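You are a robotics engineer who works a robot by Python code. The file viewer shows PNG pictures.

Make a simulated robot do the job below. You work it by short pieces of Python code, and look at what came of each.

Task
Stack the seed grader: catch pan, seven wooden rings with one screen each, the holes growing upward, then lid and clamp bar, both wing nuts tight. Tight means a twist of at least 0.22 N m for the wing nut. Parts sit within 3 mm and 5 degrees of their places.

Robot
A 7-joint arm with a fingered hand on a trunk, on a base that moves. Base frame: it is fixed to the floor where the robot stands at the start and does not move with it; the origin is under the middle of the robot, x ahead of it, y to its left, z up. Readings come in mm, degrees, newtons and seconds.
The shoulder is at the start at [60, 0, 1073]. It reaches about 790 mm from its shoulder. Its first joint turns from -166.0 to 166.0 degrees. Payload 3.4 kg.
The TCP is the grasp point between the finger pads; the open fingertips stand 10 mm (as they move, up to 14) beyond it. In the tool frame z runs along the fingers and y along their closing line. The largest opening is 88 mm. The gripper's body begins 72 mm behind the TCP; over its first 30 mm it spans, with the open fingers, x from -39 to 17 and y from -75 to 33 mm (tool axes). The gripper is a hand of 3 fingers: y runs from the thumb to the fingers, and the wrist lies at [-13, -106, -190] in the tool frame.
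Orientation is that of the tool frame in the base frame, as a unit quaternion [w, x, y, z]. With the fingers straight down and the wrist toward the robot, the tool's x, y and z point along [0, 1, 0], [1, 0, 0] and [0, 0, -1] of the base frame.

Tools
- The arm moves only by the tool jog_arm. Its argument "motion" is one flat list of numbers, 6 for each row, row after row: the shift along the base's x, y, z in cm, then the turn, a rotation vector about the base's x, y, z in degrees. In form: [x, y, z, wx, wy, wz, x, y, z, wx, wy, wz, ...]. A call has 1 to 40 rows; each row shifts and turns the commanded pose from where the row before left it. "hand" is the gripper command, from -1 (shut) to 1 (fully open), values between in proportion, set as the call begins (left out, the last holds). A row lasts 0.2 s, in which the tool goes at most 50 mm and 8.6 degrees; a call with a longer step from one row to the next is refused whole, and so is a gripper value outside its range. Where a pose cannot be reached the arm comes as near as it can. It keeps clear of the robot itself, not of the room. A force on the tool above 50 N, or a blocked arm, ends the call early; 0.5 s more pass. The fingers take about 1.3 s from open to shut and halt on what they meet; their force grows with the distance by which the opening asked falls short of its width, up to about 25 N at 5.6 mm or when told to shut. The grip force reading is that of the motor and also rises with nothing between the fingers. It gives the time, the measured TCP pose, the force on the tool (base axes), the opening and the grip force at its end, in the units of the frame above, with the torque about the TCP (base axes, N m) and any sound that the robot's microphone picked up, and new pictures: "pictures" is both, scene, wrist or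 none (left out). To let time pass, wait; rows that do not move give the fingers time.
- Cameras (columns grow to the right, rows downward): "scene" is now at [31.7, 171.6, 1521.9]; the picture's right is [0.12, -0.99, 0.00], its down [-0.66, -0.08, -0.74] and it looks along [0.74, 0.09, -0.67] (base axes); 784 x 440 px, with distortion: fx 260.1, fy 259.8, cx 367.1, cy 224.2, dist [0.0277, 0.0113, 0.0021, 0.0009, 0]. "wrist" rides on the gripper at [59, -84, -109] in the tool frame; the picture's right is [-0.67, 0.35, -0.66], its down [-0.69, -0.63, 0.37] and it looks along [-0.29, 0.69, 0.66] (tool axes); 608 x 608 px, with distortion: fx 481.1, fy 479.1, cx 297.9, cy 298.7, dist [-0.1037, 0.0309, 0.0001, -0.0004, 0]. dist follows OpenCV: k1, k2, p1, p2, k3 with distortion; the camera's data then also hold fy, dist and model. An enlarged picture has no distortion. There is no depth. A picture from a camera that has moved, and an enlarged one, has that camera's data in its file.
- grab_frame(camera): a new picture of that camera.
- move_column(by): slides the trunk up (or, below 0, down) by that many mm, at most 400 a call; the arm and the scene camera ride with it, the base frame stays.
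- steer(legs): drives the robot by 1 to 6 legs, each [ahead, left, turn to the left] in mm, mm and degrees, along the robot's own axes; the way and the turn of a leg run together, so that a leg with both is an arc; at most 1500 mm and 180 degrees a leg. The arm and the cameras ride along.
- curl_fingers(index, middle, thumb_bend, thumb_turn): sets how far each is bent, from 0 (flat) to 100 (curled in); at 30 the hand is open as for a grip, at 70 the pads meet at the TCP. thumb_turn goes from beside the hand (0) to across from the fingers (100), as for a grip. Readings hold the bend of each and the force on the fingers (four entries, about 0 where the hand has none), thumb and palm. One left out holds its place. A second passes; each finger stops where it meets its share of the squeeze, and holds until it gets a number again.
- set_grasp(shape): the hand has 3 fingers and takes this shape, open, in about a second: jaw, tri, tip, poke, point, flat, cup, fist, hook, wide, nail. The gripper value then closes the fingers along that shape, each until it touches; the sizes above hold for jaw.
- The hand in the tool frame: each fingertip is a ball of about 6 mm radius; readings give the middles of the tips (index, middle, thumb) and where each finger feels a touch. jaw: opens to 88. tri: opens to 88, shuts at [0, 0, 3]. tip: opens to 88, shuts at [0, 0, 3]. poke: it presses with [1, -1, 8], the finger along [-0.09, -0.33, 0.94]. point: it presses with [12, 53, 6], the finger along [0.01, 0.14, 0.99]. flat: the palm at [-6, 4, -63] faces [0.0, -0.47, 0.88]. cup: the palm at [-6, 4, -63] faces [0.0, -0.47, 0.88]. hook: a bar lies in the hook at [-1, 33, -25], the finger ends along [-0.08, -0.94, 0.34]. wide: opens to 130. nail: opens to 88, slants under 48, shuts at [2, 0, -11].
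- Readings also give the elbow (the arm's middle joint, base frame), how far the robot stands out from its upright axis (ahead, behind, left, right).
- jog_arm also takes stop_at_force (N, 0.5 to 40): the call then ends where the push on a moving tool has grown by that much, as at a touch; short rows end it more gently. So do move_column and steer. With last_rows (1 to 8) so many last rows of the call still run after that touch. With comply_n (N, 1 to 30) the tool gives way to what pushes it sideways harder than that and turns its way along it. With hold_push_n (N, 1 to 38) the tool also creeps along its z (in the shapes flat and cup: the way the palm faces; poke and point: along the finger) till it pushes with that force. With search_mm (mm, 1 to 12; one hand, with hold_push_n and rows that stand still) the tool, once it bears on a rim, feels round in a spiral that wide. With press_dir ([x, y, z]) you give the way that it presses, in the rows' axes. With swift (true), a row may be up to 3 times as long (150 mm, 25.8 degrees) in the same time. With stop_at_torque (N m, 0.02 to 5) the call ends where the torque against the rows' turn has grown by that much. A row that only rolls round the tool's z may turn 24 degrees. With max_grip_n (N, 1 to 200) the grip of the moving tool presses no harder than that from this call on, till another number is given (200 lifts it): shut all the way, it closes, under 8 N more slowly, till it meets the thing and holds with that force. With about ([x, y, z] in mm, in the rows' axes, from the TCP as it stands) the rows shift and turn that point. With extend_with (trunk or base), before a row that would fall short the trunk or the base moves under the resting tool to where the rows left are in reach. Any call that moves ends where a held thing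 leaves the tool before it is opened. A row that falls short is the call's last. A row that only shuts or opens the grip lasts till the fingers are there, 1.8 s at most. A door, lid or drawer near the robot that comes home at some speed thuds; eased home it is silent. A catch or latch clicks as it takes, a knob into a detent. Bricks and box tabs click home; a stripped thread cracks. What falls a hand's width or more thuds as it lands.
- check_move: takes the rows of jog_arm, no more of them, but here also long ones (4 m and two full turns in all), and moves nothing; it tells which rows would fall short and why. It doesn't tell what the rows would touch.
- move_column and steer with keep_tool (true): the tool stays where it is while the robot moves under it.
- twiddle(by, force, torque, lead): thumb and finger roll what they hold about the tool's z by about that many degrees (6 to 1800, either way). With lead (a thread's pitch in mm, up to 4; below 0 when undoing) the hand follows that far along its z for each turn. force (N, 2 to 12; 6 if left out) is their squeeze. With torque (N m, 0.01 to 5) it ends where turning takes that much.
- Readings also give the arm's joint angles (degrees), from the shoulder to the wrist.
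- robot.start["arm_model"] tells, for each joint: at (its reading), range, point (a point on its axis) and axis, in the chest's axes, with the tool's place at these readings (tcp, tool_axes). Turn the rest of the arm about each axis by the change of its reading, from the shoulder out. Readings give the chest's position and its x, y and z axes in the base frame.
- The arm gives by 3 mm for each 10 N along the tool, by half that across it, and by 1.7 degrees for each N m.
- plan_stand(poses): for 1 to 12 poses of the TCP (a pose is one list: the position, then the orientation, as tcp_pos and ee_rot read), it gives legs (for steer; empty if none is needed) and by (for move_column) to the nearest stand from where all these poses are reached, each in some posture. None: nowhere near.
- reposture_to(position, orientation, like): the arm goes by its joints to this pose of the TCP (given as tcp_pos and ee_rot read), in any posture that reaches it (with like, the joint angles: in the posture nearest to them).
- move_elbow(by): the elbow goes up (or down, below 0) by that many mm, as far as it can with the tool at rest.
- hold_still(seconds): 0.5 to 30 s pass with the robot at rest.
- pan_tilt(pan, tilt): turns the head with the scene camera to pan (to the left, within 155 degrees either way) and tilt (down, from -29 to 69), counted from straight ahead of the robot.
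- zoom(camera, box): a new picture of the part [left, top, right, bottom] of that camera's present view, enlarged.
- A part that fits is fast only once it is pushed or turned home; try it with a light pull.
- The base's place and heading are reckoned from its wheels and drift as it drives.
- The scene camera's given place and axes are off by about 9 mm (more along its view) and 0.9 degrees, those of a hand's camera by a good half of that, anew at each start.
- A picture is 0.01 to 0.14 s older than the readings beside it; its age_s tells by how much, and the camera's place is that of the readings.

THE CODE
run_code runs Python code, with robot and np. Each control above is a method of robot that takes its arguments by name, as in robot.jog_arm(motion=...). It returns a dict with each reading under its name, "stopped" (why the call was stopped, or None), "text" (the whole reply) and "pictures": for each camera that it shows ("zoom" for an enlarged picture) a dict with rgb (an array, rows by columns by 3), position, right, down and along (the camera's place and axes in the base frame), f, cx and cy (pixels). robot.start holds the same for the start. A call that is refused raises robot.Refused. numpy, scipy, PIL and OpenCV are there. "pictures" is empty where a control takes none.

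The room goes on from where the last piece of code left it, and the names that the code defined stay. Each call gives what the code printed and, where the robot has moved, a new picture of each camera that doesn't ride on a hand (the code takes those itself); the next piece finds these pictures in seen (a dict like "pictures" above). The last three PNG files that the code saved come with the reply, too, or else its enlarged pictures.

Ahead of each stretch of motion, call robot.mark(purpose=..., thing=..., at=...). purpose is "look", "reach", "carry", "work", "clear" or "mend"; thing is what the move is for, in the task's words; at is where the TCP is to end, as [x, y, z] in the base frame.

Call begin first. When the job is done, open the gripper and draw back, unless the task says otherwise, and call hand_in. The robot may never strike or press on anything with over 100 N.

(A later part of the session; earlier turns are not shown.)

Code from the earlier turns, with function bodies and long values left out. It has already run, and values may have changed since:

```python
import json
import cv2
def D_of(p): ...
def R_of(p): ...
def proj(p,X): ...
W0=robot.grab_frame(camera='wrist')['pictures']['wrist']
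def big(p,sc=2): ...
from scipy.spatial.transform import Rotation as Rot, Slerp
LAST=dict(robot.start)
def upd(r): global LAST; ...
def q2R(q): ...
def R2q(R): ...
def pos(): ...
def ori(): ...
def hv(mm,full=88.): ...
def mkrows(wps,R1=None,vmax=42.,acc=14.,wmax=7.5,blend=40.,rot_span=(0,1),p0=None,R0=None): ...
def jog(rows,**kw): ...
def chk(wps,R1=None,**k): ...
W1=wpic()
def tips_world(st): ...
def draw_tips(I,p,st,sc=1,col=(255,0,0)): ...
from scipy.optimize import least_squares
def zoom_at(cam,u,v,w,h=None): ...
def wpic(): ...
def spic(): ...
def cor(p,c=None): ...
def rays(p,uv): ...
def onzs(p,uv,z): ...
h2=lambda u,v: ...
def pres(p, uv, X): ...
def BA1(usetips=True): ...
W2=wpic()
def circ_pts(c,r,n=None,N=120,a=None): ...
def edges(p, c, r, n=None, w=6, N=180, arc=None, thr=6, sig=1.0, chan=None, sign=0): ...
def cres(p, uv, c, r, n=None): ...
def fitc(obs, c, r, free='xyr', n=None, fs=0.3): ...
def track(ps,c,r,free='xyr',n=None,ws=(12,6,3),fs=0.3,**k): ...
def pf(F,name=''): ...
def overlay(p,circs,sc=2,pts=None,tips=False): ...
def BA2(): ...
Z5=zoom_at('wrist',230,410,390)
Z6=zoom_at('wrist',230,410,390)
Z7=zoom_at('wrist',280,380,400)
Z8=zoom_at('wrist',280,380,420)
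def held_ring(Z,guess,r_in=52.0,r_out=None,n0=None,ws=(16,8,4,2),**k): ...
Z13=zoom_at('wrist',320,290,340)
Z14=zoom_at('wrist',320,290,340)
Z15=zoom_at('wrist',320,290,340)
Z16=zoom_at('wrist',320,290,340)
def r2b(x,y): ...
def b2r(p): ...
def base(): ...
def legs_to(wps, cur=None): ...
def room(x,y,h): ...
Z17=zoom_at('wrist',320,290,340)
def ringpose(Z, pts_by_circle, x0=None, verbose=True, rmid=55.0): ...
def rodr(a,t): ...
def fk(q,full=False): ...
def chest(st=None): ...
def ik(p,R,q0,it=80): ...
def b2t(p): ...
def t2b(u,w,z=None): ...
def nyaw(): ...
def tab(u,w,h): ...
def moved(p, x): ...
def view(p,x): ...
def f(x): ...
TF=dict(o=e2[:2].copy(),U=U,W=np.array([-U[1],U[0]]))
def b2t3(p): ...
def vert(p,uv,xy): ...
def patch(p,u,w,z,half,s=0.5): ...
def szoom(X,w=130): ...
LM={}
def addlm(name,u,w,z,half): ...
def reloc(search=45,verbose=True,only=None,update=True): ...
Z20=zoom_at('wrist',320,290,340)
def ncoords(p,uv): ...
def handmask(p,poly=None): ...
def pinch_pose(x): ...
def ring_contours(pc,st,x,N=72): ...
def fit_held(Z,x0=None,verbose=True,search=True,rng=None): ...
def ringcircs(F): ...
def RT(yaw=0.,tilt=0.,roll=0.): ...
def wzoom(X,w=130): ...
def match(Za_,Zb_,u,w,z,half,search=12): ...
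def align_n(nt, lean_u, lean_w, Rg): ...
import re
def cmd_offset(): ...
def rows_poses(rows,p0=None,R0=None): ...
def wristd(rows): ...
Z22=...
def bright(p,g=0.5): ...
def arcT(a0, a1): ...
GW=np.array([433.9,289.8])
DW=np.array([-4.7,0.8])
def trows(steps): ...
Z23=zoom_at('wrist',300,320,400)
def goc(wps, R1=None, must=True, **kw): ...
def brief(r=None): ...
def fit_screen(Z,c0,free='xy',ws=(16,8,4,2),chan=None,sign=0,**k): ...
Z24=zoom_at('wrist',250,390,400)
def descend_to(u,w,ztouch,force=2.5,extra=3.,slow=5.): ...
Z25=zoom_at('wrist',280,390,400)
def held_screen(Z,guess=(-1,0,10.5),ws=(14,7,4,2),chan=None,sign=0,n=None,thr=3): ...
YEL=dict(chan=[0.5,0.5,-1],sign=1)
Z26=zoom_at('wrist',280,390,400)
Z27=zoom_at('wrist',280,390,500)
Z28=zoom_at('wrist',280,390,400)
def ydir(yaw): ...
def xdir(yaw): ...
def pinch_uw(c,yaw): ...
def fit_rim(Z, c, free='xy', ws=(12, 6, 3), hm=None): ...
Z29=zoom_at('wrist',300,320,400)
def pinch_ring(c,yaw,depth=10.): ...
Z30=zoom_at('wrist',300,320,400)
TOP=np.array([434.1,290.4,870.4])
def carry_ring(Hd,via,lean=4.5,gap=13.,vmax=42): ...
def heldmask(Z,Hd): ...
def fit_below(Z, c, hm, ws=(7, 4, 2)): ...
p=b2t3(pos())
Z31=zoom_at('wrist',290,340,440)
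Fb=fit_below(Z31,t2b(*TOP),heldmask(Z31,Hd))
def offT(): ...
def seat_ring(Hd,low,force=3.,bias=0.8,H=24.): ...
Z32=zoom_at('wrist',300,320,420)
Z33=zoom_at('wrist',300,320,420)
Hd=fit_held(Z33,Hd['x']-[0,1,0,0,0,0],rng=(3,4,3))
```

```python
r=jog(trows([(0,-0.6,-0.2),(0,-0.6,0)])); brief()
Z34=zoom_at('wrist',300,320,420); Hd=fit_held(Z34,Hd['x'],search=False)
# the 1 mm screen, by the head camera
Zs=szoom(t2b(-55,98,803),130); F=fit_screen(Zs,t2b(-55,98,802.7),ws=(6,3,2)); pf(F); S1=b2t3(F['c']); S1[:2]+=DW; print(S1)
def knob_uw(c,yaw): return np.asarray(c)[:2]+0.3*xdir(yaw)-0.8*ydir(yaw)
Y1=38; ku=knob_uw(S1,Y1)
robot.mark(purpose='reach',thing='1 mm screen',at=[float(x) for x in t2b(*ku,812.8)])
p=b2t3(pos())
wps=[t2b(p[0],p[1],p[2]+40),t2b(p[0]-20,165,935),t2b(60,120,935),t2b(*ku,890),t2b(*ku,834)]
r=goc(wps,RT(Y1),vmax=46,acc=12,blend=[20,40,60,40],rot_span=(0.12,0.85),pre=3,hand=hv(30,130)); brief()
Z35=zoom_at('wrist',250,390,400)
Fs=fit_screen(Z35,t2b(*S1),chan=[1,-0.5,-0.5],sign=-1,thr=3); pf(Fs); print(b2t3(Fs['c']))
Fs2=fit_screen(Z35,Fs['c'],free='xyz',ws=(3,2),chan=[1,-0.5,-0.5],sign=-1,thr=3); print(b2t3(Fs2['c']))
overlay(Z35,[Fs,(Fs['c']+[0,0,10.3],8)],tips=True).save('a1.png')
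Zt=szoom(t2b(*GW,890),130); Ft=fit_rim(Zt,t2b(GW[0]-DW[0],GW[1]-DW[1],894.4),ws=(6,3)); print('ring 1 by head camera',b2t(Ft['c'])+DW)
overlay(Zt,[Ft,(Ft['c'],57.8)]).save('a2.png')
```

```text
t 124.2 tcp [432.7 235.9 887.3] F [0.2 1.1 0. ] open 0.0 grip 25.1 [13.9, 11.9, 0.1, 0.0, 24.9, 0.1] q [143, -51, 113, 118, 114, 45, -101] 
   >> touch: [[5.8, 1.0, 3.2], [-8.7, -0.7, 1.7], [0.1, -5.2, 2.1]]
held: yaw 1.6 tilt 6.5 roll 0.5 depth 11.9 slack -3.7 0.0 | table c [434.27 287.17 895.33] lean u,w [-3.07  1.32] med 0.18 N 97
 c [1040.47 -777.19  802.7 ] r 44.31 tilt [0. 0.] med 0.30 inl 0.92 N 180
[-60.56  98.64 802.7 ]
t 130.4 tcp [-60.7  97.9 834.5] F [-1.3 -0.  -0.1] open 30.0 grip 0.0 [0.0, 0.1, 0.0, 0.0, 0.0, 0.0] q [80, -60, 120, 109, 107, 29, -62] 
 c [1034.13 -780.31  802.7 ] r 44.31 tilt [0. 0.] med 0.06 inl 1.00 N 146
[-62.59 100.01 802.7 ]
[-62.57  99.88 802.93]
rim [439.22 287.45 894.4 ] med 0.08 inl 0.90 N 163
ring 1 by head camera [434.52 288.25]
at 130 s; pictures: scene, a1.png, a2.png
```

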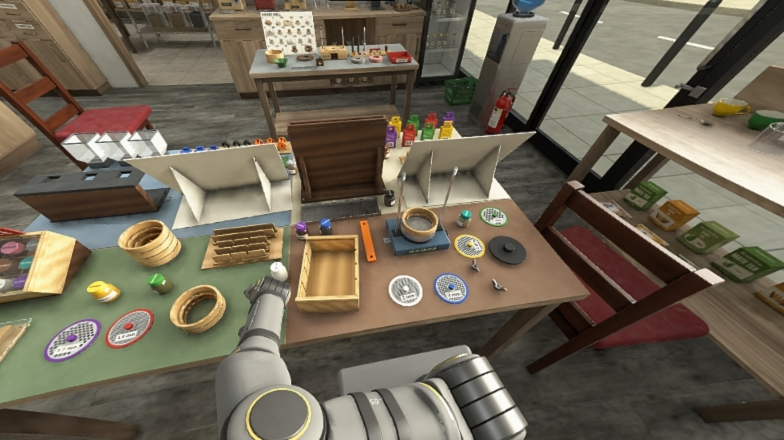

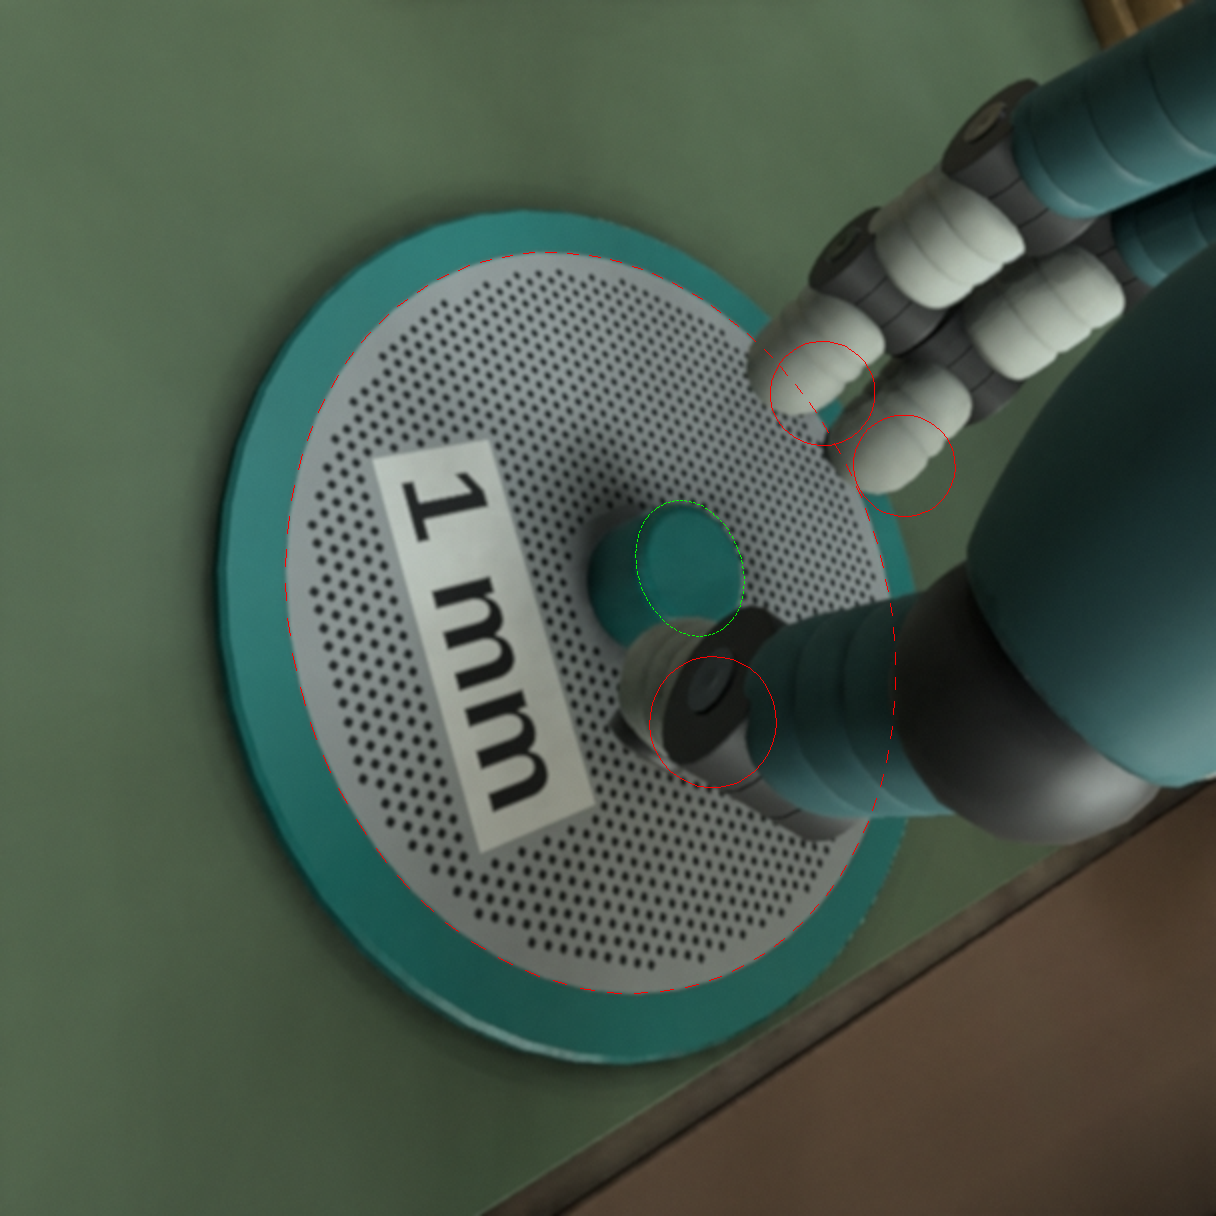

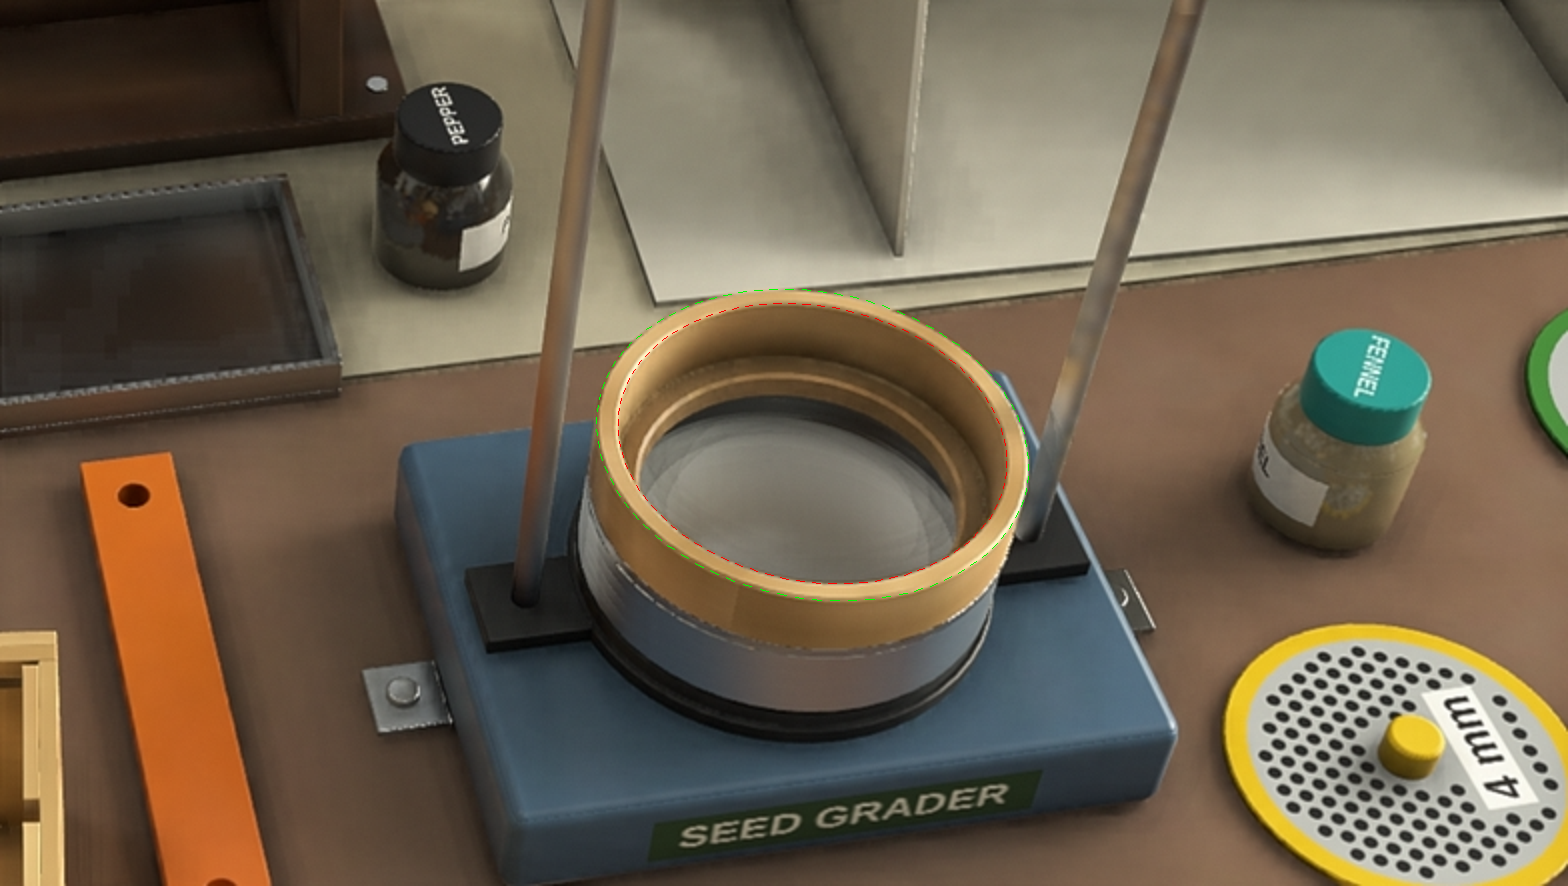

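```python
g=robot.grab_frame(camera='wrist'); print(list(g.keys()))
for nm,Z in (('Z15',Z15),('Z14',Z14),('Z20',Z20),('Z24',Z24),('Z26',Z26),('Z27',Z27),('Z29',Z29),('Z31',Z31),('Z33',Z33),('Z34',Z34),('Z35',Z35)):
    R=q2R(Z['st']['ee_rot']); print(nm,R.T@(Z['position']-np.array(Z['st']['tcp_pos'])),(R.T@np.array(Z['along'])*100))
print(LAST['fingertips'],Z24['st']['fingertips'])
```

```text
['stopped', 'text', 'taken', 'pictures']
Z15 [  59.07  -83.01 -109.01] [-28.47  69.46  66.06]
Z14 [  59.07  -83.01 -109.01] [-28.49  69.45  66.06]
Z20 [  60.03  -85.16 -108.56] [-28.78  69.39  66.  ]
Z24 [  58.9   -84.36 -107.56] [-28.27  69.5   66.11]
Z26 [  60.61  -83.86 -110.65] [-28.47  69.45  66.07]
Z27 [  58.67  -84.32 -111.33] [-28.2   69.47  66.16]
Z29 [  60.22  -83.36 -110.16] [-28.6   69.33  66.15]
Z31 [  58.26  -84.65 -108.34] [-28.53  69.34  66.17]
Z33 [  59.21  -84.47 -108.64] [-28.45  69.35  66.2 ]
Z34 [  60.78  -82.37 -108.45] [-28.5   69.45  66.07]
Z35 [  61.97  -83.63 -108.7 ] [-28.59  69.45  66.03]
[[4.6, 19.5, 2.8], [-9.7, 21.3, 3.1], [-0.4, -22.4, 2.9]] [[5.5, 20.6, 3.0], [-8.8, 20.3, 2.9], [0.9, -21.9, 3.3]]
at 130 s; pictures: none, as the robot has not moved
```

```python
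allZ=[Z15,Z20,Z24,Z26,Z27,Z29,Z31,Z33,Z34,Z35,Z5,Z6,Z7,Z8,W0,W1,W2,Z13,Z16,Z17,Z22,Z23,Z25,Z28,Z30,Z32]
def Rc_of(p):
    U_,_,Vt=np.linalg.svd(R_of(p)); return (U_@Vt).T     # camera axes as columns
TC=np.array([q2R(Z['st']['ee_rot']).T@(Z['position']-np.array(Z['st']['tcp_pos'])) for Z in allZ]); print(TC.mean(0),TC.std(0))
RC=Rot.from_matrix([q2R(Z['st']['ee_rot']).T@Rc_of(Z) for Z in allZ]).mean().as_matrix(); TCAM=TC.mean(0)
def tool_of(p):
    R=Rc_of(p)@RC.T; return np.asarray(p['position'],float)-R@TCAM,R
def fixst(p):
    if p['cam']=='wrist':
        P,R=tool_of(p); p['st']=dict(p['st']); p['st']['tcp_pos']=P.tolist(); p['st']['ee_rot']=R2q(R)
    return p
_zoom_at=zoom_at; _wpic=wpic
def zoom_at(*a,**k): return fixst(_zoom_at(*a,**k))
def wpic(): return fixst(_wpic())
def sync():
    global LAST
    P,R=tool_of(robot.grab_frame(camera='wrist')['pictures']['wrist']); LAST=dict(LAST); LAST['tcp_raw']=LAST.get('tcp_raw',LAST['tcp_pos']); LAST['tcp_pos']=P.tolist(); LAST['ee_rot']=R2q(R)
_upd=upd
def upd(r):
    _upd(r)
    if 'tcp_pos' in r: sync()
    return LAST
def cmd_pos():
    out=[]
    for i,rv in enumerate(([0,0,0],[180,0,0],[0,180,0],[0,0,180])):
        k=(i-1.5)*0.25
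        t=robot.check_move(motion=[k/10,k/10,k/10]+rv)['text']
        out.append(np.array(json.loads(re.search(r'base frame\): (\[\[.*\]\])',t).group(1))).mean(0)-k)
    return np.mean(out,0)
old=cmd_offset(); sync()
def cmd_offset(): return cmd_pos()-pos()
print('old',old,'new',cmd_offset(),'raw-true',np.array(LAST['tcp_raw'])-pos())
for Z in allZ: fixst(Z)
for Z in (Z25,Z26,Z27,Z28): held_screen(Z,(0,1,10),**YEL)
```

```text
[  59.19  -83.93 -108.9 ] [1.04 0.71 1.04]
old [ 0.32 -0.2  -0.14] new [ 1.3   2.78 -0.36] raw-true [0.7  2.53 0.06]
screen: tool [-0.93  0.95 10.84] table [435.74 293.72 851.87] lean u,w [-0.07  0.08] med 0.04 inl 1.00 N 133
screen: tool [-1.26  1.02 10.75] table [435.87 293.77 851.92] lean u,w [-0.01  0.11] med 0.04 inl 1.00 N 135
screen: tool [-1.51  1.32 11.3 ] table [603.25 222.8  815.18] lean u,w [ 1.35 -0.65] med 0.01 inl 1.00 N 136
screen: tool [-1.42  1.32 11.02] table [603.76 221.08 801.58] lean u,w [0.12 0.14] med 0.00 inl 1.00 N 137
at 130 s; pictures: scene
```

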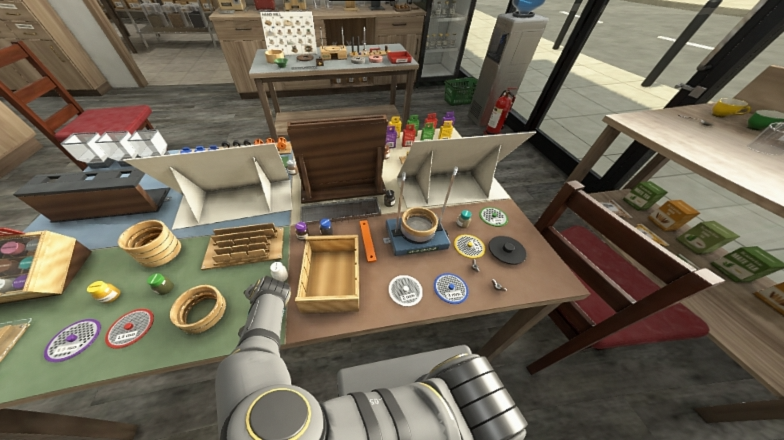

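```python
def brief(r=None):
    r=LAST
    print('t %.1f'%r['time_s'],'tcp',b2t3(pos()).round(1),'cmd-true',offT().round(1),'F',np.r_[TF['U']@np.array(r['contact_force'][:2]),TF['W']@np.array(r['contact_force'][:2]),r['contact_force'][2]].round(1),'open',r['grip_width'],'grip',r['grasp_force'],[r['finger forces'][i] for i in(0,1,4)],'q',np.round(r['joint angles']).astype(int).tolist(),'| stopped' if r['stopped'] else '')
    extra=[l for l in r.get('text','').split('\n') if l.split(':')[0] not in ('time_s','tcp_pos','ee_rot','contact_force','torque','grip_width','grasp_force','shape','bend','finger forces','fingertips','joint angles','elbow','trunk travel left (down, up)','robot x, y, heading','stands out','chest position','chest axes','head pan, tilt',"joints allow a turn about the tool's z of")]
    extra=[l.split(': the force on the tool changed')[0] for l in extra]
    if extra: print('   >>',' / '.join(extra))
def descend_to(u,w,ztouch,force=2.5,extra=3.,slow=4.,keep=0.5):
    p=b2t3(pos()); o=offT(); du,dw=np.array([u,w])-p[:2]-(1-keep)*o[:2]
    dz=ztouch+slow-(p[2]+o[2]); n=max(2,int(np.ceil(abs(dz)/5.)))
    st=[(du/2,dw/2,dz/n)]*2+[(0,0,dz/n)]*(n-2)+[(0,0,-1.6)]*int(np.ceil((slow+extra)/1.6))
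    return jog(trows(st),stop_at_force=force)
brief()
S1=b2t3(Fs['c']); ku=knob_uw(S1,Y1); print('want',ku)
r=descend_to(*ku,S1[2]+10.3); brief(); print('knob in tool',ori().T@(t2b(*S1)-pos()))
```

```text
t 130.4 tcp [-63.   96.6 834.4] cmd-true [ 2.9  1.1 -0.4] F [-1.3 -0.  -0.1] open 30.0 grip 0.0 [0.0, 0.1, 0.0] q [80, -60, 120, 109, 107, 29, -62] 
want [-62.33  99.19]
t 132.7 tcp [-61.3 101.7 813. ] cmd-true [ 0.5 -1.8  0.2] F [-0.1  0.1  1.7] open 30.8 grip 0.2 [0.4, 1.2, 0.0] q [81, -64, 121, 107, 113, 29, -66] | stopped
   >> touch: [[8.3, 22.0, 9.7], [-7.8, 20.4, 9.9], -] / stopped in row 9
knob in tool [ 1.99 -0.52 10.34]
at 133 s; pictures: scene
```

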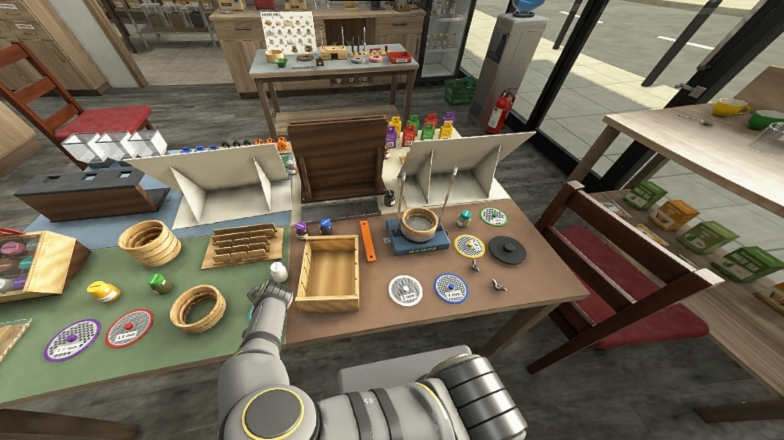

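```python
def centre_and_close(c,yaw,tol=1.6):
    k=ori().T@(t2b(*c)-pos()); e=(k[0]+0.8)*xdir(yaw)+(k[1]-1.0)*ydir(yaw)*0.5
    if abs(k[0]+0.8)>tol:
        jog(trows([(e[0]*0.8,e[1]*0.8,0.4),(0,0,-0.4)])); print('knob in tool',ori().T@(t2b(*c)-pos()))
    jog([[0]*6]*3,hand=-1,max_grip_n=16); brief()
centre_and_close(S1,Y1)
TEAL=dict(chan=[1,-0.5,-0.5],sign=-1)
Z36=zoom_at('wrist',280,390,400); Fs=held_screen(Z36,(-1,1,10.5),**TEAL)
overlay(Z36,[Fs],tips=True).save('a1.png')
```

```text
knob in tool [-0.66  1.94 10.8 ]
t 134.9 tcp [-60.7  97.5 813.4] cmd-true [-1.6  0.4 -0.2] F [0.3 0.1 0. ] open 6.3 grip 10.7 [5.7, 9.5, 9.5] q [81, -64, 121, 108, 112, 29, -65] 
   >> mean force: [0.11, -0.05, 0.43] / touch: [[1.9, 3.7, 3.2], [-7.2, 4.7, 5.9], [-1.0, -8.9, 1.9]]
screen: tool [-3.42 -1.84 11.13] table [-56.86  98.14 802.28] lean u,w [-0.06  0.12] med 0.01 inl 1.00 N 136
at 135 s; pictures: scene, a1.png
```

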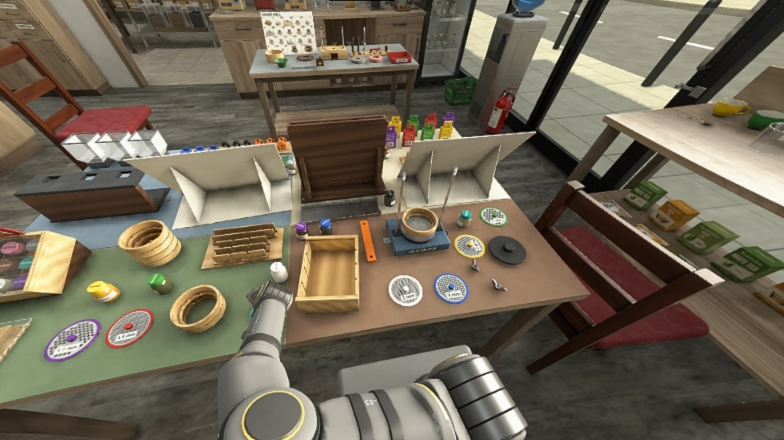

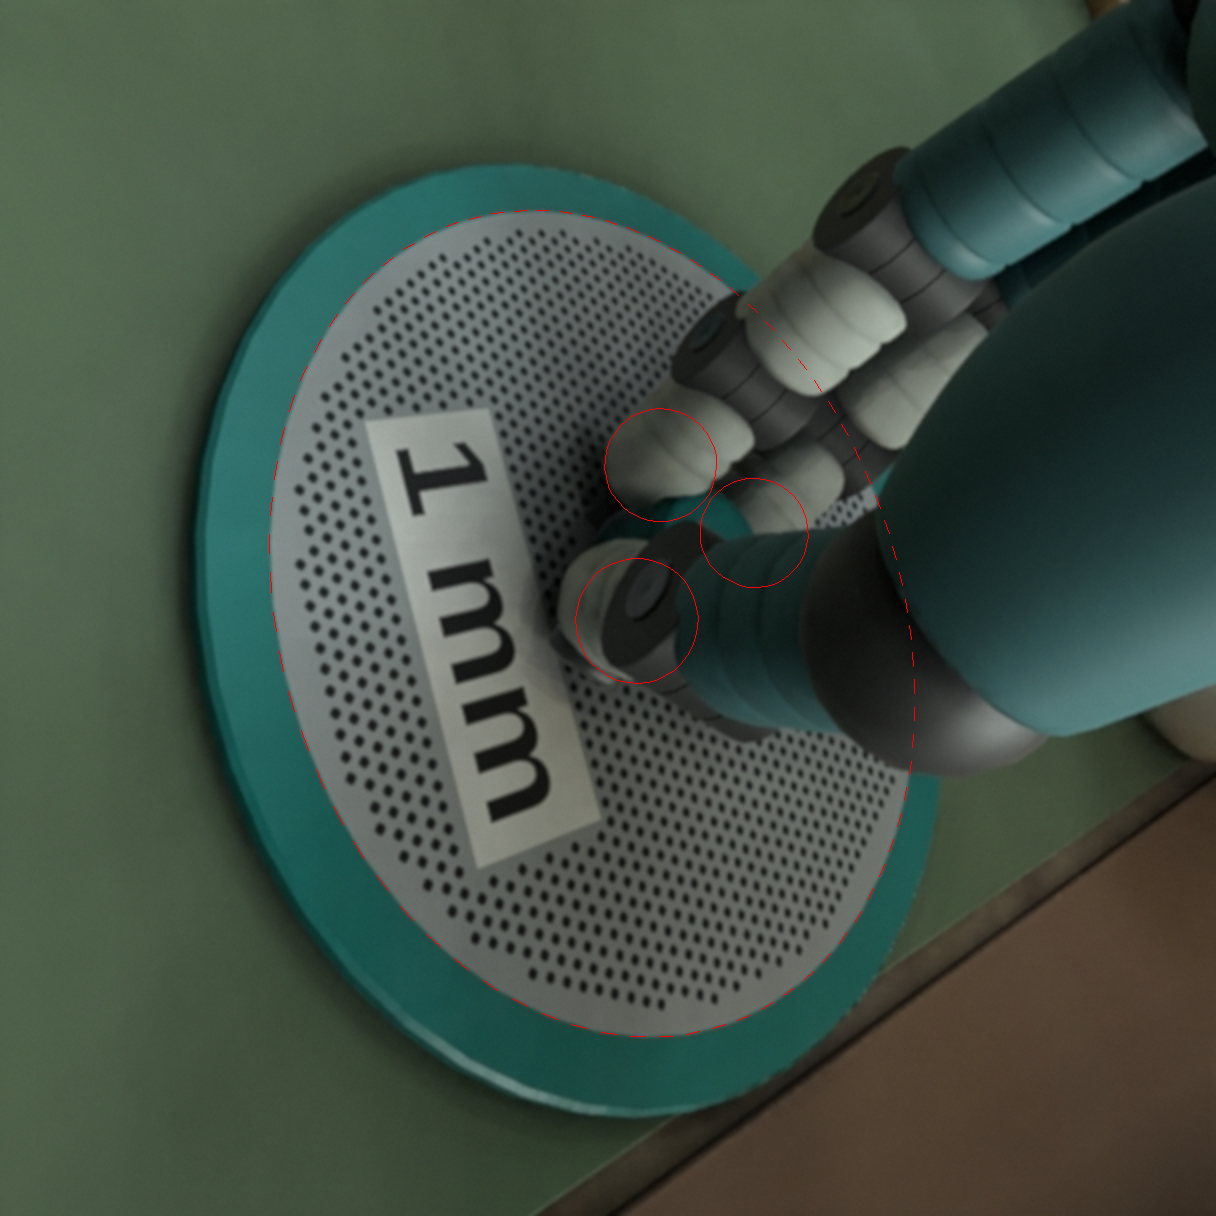

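```python
TOP=np.array([434.4,289.0,894.4])
def carry_screen(Fs,via,gap=5.,vmax=40):
    R1=align_n(Fs['nt'],0,0,RT())
    pre=t2b(TOP[0],TOP[1],TOP[2]+2+gap)-R1@Fs['tool']; tp=b2t3(pre)
    zc=max(925.,tp[2]+14)
    wps=[t2b(*v) for v in via(zc)]+[t2b(tp[0],205,zc),t2b(tp[0],tp[1]-3,tp[2]+9),pre]
    bl=[35]*(len(wps)-3)+[36,10]
    rows=mkrows(wps,R1,vmax=vmax,acc=8,blend=bl,rot_span=(0.1,0.72),p0=pos()+cmd_offset())
    cs=np.array([b2t3(p+R@Fs['tool']) for p,R in rows_poses(rows)]); cs=np.concatenate([np.linspace(a,b,6) for a,b in zip(cs[:-1],cs[1:])])
    clr=min(np.linalg.norm(cs[:,:2]-[GW[0]+s*74,GW[1]],axis=1).min() for s in(-1,1))-54.3
    print('rod clearance %.1f'%clr); assert clr>10
    return goc(wps,R1,vmax=vmax,acc=8,blend=bl,rot_span=(0.1,0.72))
def screenmask(Z,Fs):
    m=handmask(Z).astype(np.uint8); n=Fs['n']/np.linalg.norm(Fs['n']); P=np.r_[circ_pts(Fs['c'],50.6,n),circ_pts(Fs['c']-2*n,50.6,n)]
    cv2.fillConvexPoly(m,cv2.convexHull(np.round(proj(cor(Z),P)).astype(np.int32)),1); return cv2.dilate(m,np.ones((5,5)))>0
robot.mark(purpose='carry',thing='1 mm screen',at=[float(x) for x in t2b(TOP[0],TOP[1],887)])
p=b2t3(pos())
r=carry_screen(Fs,lambda zc:[(p[0],p[1],zc-10),(120,130,zc+5),(330,185,zc+5)]); brief()
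Z37=zoom_at('wrist',240,400,420); Fs=held_screen(Z37,Fs['tool'],**TEAL)
Fb=fit_rim(Z37,t2b(*TOP),ws=(8,4,2),hm=screenmask(Z37,Fs))
overlay(Z37,[Fs,Fb,(Fb['c'],57.8)],pts=Fb['pts']).save('a1.png')
```

```text
rod clearance 17.6
t 139.7 tcp [430.8 292.1 913.3] cmd-true [-0.  -1.4 -0.9] F [ 0.6 -0.1 -0.2] open 3.4 grip 10.7 [3.6, 9.7, 9.7] q [151, -54, 115, 98, 94, 48, -75] 
   >> touch: [[0.1, 1.4, 1.8], [-10.9, 5.2, 3.4], [-1.3, -8.1, 2.5]]
screen: tool [-4.8  -1.36 11.13] table [435.55 290.76 902.18] lean u,w [2.2  3.32] med 0.01 inl 1.00 N 138
rim [434.43 288.56 894.4 ] med 0.12 inl 1.00 N 70
at 140 s; pictures: scene, a1.png
```

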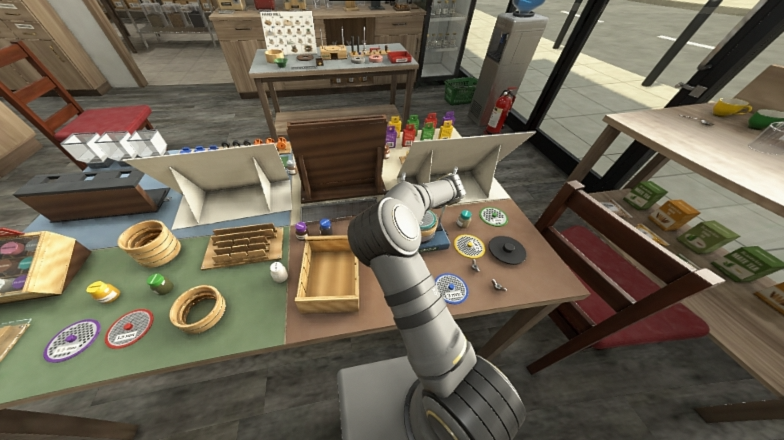

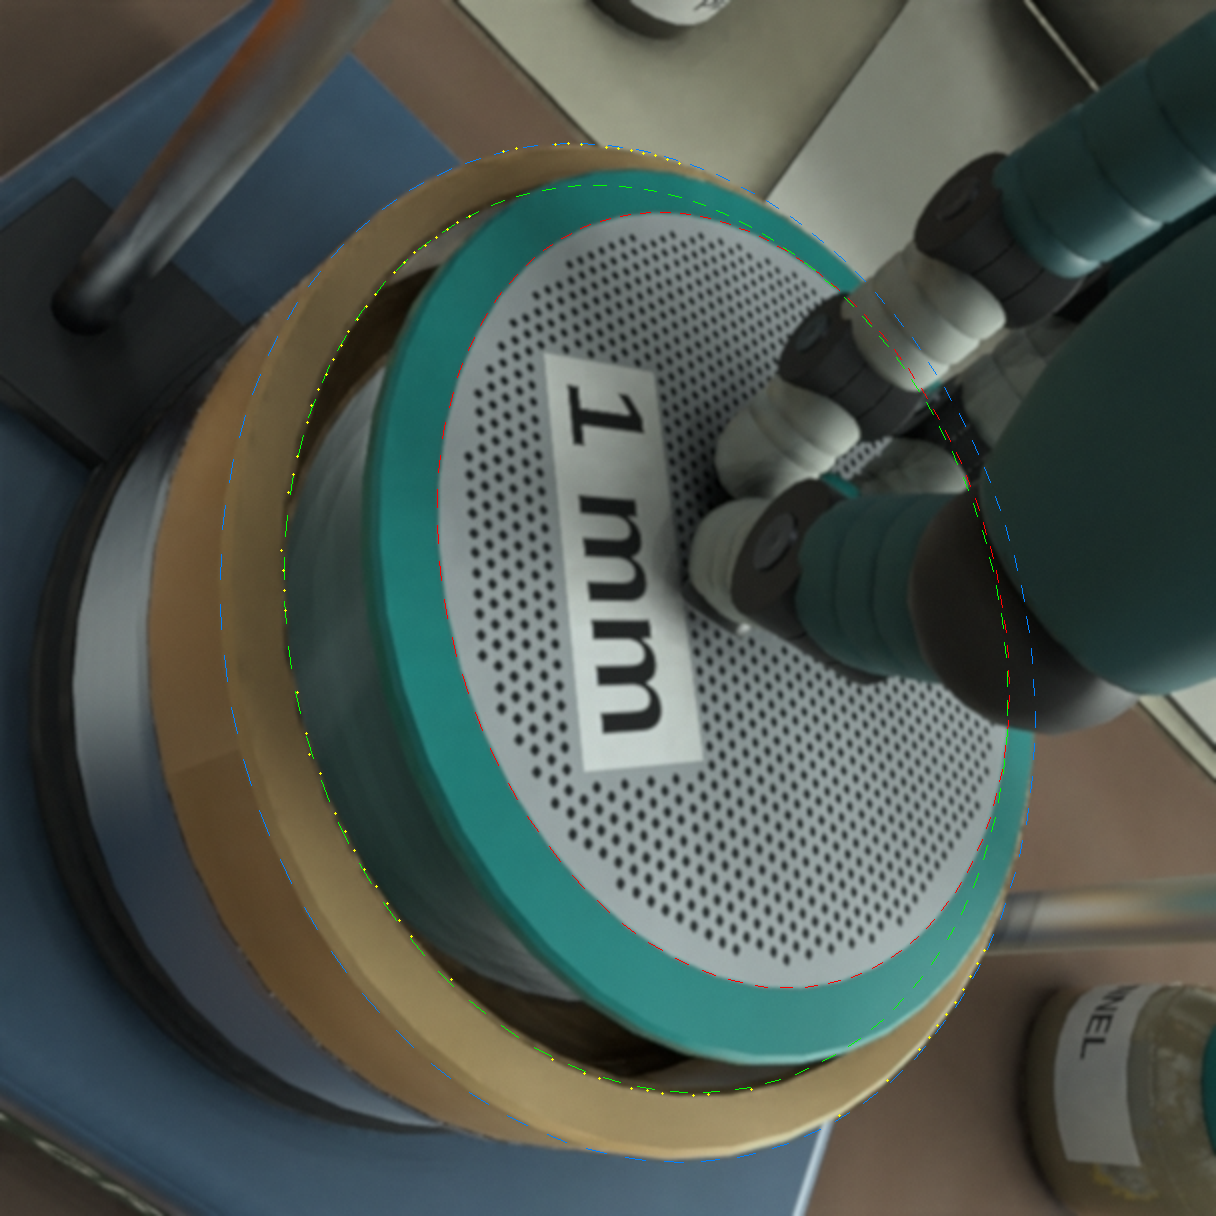

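```python
def seat_screen(Fs,low,force=2.5):
    c=b2t3(Fs['c']); p=b2t3(pos()); o=offT(); e=np.asarray(low)[:2]-c[:2]-0.6*o[:2]
    zfin=p[2]+(low[2]-18-c[2]); dz=zfin-(p[2]+o[2])
    st=[(e[0]*.6,e[1]*.6,-0.3),(e[0]*.4,e[1]*.4,-1.0),(0,0,-2),(0,0,-3),(0,0,-3)]; rest=dz+9.3+3; k=int(np.ceil(abs(rest)/4.))
    st+=[(0,0,rest/k)]*k+[(0,0,-1.5)]*4
    jog(trows(st),stop_at_force=force); brief(); print('expected z %.1f'%zfin)
seat_screen(Fs,b2t3(Fb['c']))
Z38=zoom_at('wrist',290,380,440); Fs=held_screen(Z38,Fs['tool'],ws=(20,10,5,2),**TEAL)
Fb=fit_rim(Z38,Fb['c'],ws=(6,3,2),hm=handmask(Z38))
overlay(Z38,[Fs,Fb,(Fb['c'],57.8)]).save('a1.png')
```

```text
t 143.2 tcp [429.2 290.5 886.8] cmd-true [ 0.6 -1.1 -2. ] F [-0.1 -0.4  1.5] open 5.0 grip 12.6 [2.6, 15.8, 12.5] q [152, -56, 118, 99, 99, 46, -79] | stopped
   >> touch: [[1.4, 0.2, 2.2], [-9.2, 5.0, 5.5], [-3.1, -9.3, 2.6]] / stopped in row 13
expected z 887.5
screen: tool [-5.97 -1.47 11.1 ] table [435.16 289.06 875.7 ] lean u,w [-0.15  0.12] med 0.00 inl 1.00 N 91
rim [435.06 289.16 894.4 ] med 0.05 inl 1.00 N 81
at 143 s; pictures: scene, a1.png
```

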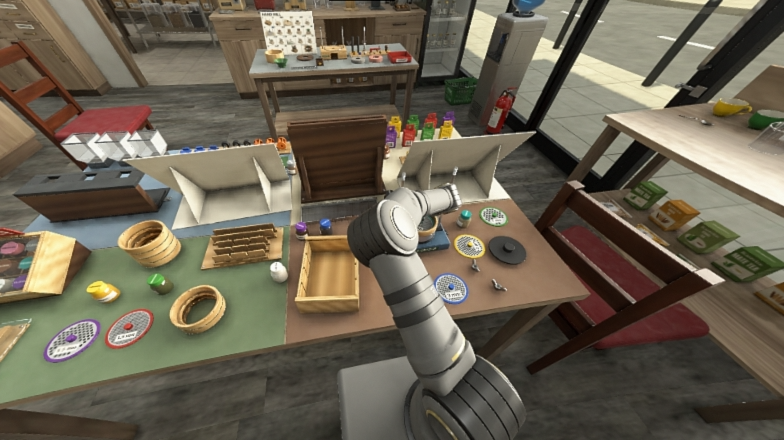

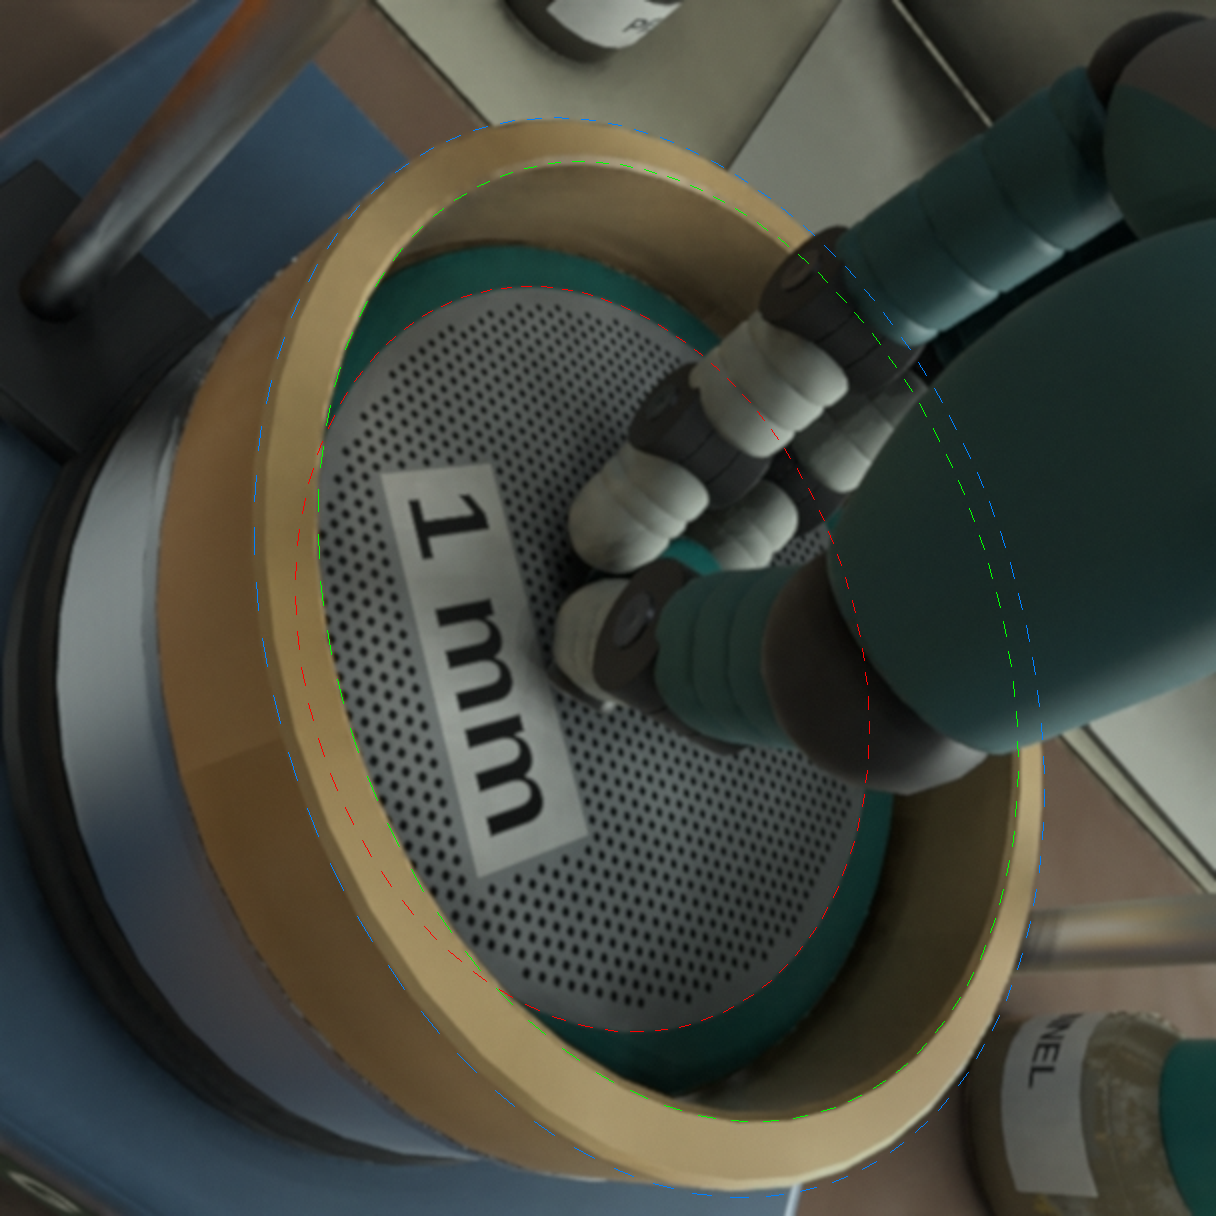

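```python
TOP=np.array([434.7,288.9,894.4])
for n in ('s1','k2'): LM.pop(n,None)
robot.mark(purpose='reach',thing='1.5 mm screen',at=[float(x) for x in t2b(-405,120,813)])
p=b2t3(pos())
def drive(u,w=-286.,h=0.):
    L=legs_to([tab(u,w,h)]); r=upd(robot.steer(legs=L)); print(L); brief(); reloc()
wps=[t2b(p[0],p[1],p[2]+45),t2b(p[0]-10,185,940),t2b(318-225,125,935)]
r=goc(wps,RT(30),vmax=46,acc=12,blend=[20,50],rot_span=(0.3,1),pre=2,hand=hv(30,130)); brief()
drive(-180)
```

```text
t 147.9 tcp [ 90.9 122.9 933.3] cmd-true [1.9 2.4 1.4] F [-0.   0.3 -0.1] open 26.5 grip 0.1 [0.0, 0.1, 0.1] q [74, -39, 96, 129, 90, 33, -67] 
[[-1.2, 498.7, -0.41]]
t 150.9 tcp [-389.5  130.4  935.9] cmd-true [-1.7  0.7 -1.8] F [ 0.6  0.8 -0.4] open 26.5 grip 0.1 [0.0, 0.0, 0.1] q [74, -39, 96, 129, 90, 33, -67] 
reloc: turn -0.18, shift at grader [-2.95  1.21] inliers 10/11 fennel(-0.1,0.3) turmeric(-0.2,0.0) salt(0.1,-0.0) s7(-0.5,0.5) s5(0.3,0.1) pepper(-0.2,0.4) junction(1.2,-15.1) boxc(0.3,0.2) basec(0.8,-1.6) sheetc(-0.1,-0.1) nut2(-0.4,0.2)
robot in table frame [-174.42 -282.08] heading -1.2
at 151 s; pictures: scene, 457_zoom.png, 458_zoom.png, 459_zoom.png
```

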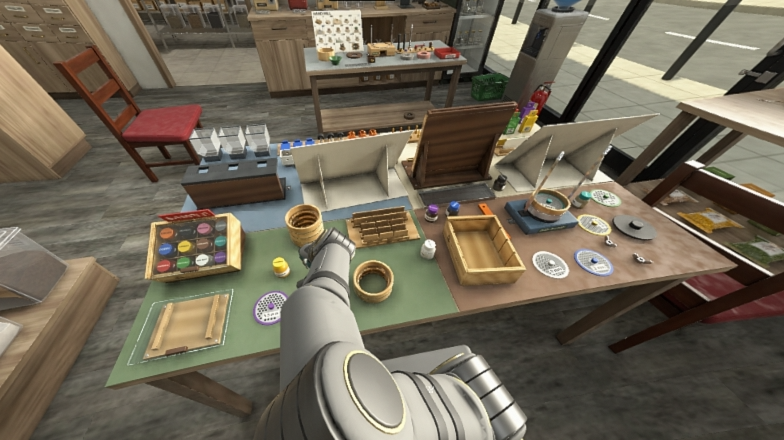

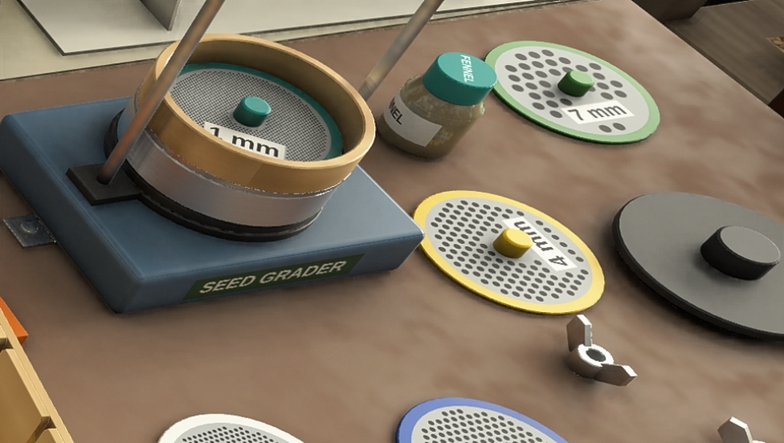

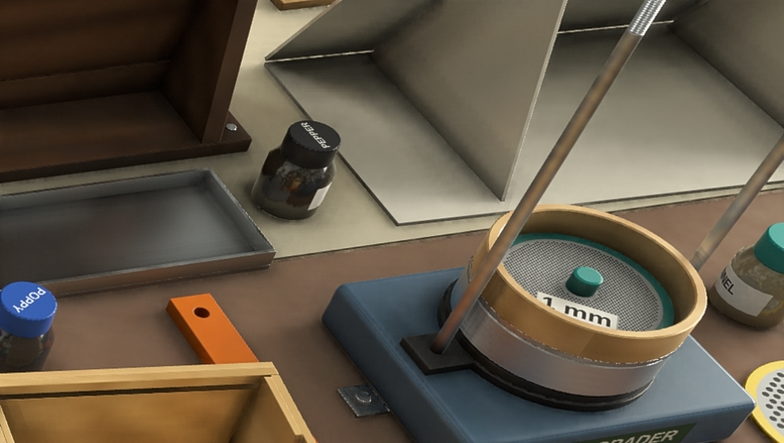

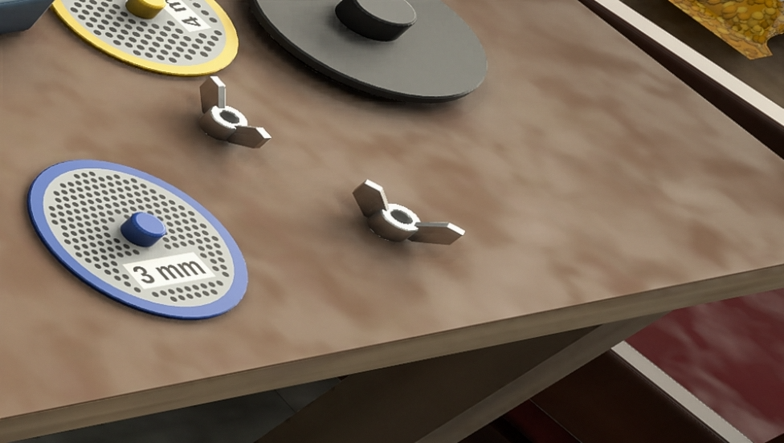

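```python
RED=dict(chan=[1,-0.5,-0.5],sign=1)
Zw=wzoom(t2b(-405,120,803),260); Fs=fit_screen(Zw,t2b(-405,120,802.5),thr=3,**RED); pf(Fs); S15=b2t3(Fs['c']); print(S15)
ZB_=szoom(t2b(-409,361,900),130); FB=fit_rim(ZB_,t2b(-409,361.7,901.6),ws=(6,3)); B=b2t3(FB['c']); B[:2]+=DW
overlay(ZB_,[FB,(FB['c'],57.8)]).save('a2.png')
def knob_uw(c,yaw): return np.asarray(c)[:2]+0.2*xdir(yaw)-1.0*ydir(yaw)
def take_knob(c,yaw,col,zplate=None):
    # the hand is round the knob, a little over the plate: look, correct, touch, close
    Z=zoom_at('wrist',280,390,400); F=fit_screen(Z,t2b(*c),ws=(10,5,2),thr=3,**col); c=b2t3(F['c']); k=ori().T@(F['c']-pos()); print('knob',c,'in tool',k,'N',F['N'],'med %.2f'%F['med'])
    assert F['N']>60 and F['inl']>0.8
    e=knob_uw(c,yaw)-b2t(pos()); o=offT(); e=e-0.3*o[:2]; n=int(np.ceil((k[2]-10.3+o[2]+3)/1.4))
    jog(trows([(e[0]*.6,e[1]*.6,-0.4),(e[0]*.4,e[1]*.4,-0.6)]+[(0,0,-1.4)]*max(n,3)+[(0,0,0.5)]),stop_at_force=2.2,last_rows=1); brief()
    Z=zoom_at('wrist',280,390,400); F=fit_screen(Z,F['c'],ws=(6,3,2),thr=3,**col); k=ori().T@(F['c']-pos()); print('in tool',k)
    return k
def close_knob(col):
    jog([[0]*6]*3,hand=-1,max_grip_n=14); brief()
    Z=zoom_at('wrist',280,390,400); F=held_screen(Z,(-1,1,10.5),**col); overlay(Z,[F],tips=True).save('a1.png'); return F
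Y=28; ku=knob_uw(S15,Y)
r=goc([t2b(*ku,860),t2b(*ku,818)],RT(Y),vmax=36,acc=9,blend=30,hand=hv(33,130)); brief()
k=take_knob(S15,Y,RED)
if abs(k[0]+0.3)<2.2: Fs=close_knob(RED)
```

```text
c [  768.16 -1004.25   802.5 ] r 44.31 tilt [0. 0.] med 0.00 inl 1.00 N 180
[-405.94  120.3   802.5 ]
rim [-409.24  362.13  901.6 ] med 0.08 inl 0.96 N 169
t 152.7 tcp [-405.3  118.2  817.9] cmd-true [-0.2  1.   0.1] F [-0.3 -0.4 -0.7] open 30.9 grip 0.1 [0.1, 0.0, 0.1] q [86, -58, 118, 128, 128, 36, -88] 
knob [-406.49  119.37  802.5 ] in tool [ 0.51  1.62 15.43] N 142 med 0.04
t 155.0 tcp [-405.8  120.9  813.8] cmd-true [-0.8 -1.8 -0.1] F [-0.5 -0.9 -0.4] open 33.8 grip 0.0 [0.1, 0.0, 0.0] q [86, -59, 118, 127, 129, 36, -88] 
   >> a touch in row 7; it went on from row 9
in tool [ 0.28  1.43 11.33]
t 157.1 tcp [-405.2  119.4  814.1] cmd-true [-1.2 -0.3 -0.4] F [ 0.1  0.6 -0.4] open 6.1 grip 11.5 [8.1, 4.4, 10.5] q [86, -59, 118, 128, 129, 36, -88] 
   >> mean force: [-0.16, 0.02, 0.12] / touch: [[2.6, 5.4, 4.5], [-6.9, 5.8, 3.3], [-1.9, -8.4, 2.6]]
screen: tool [-1.14  0.82 11.85] table [-404.57  120.62  802.28] lean u,w [-0.25 -0.03] med 0.01 inl 1.00 N 138
at 157 s; pictures: scene, a2.png, a1.png
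```

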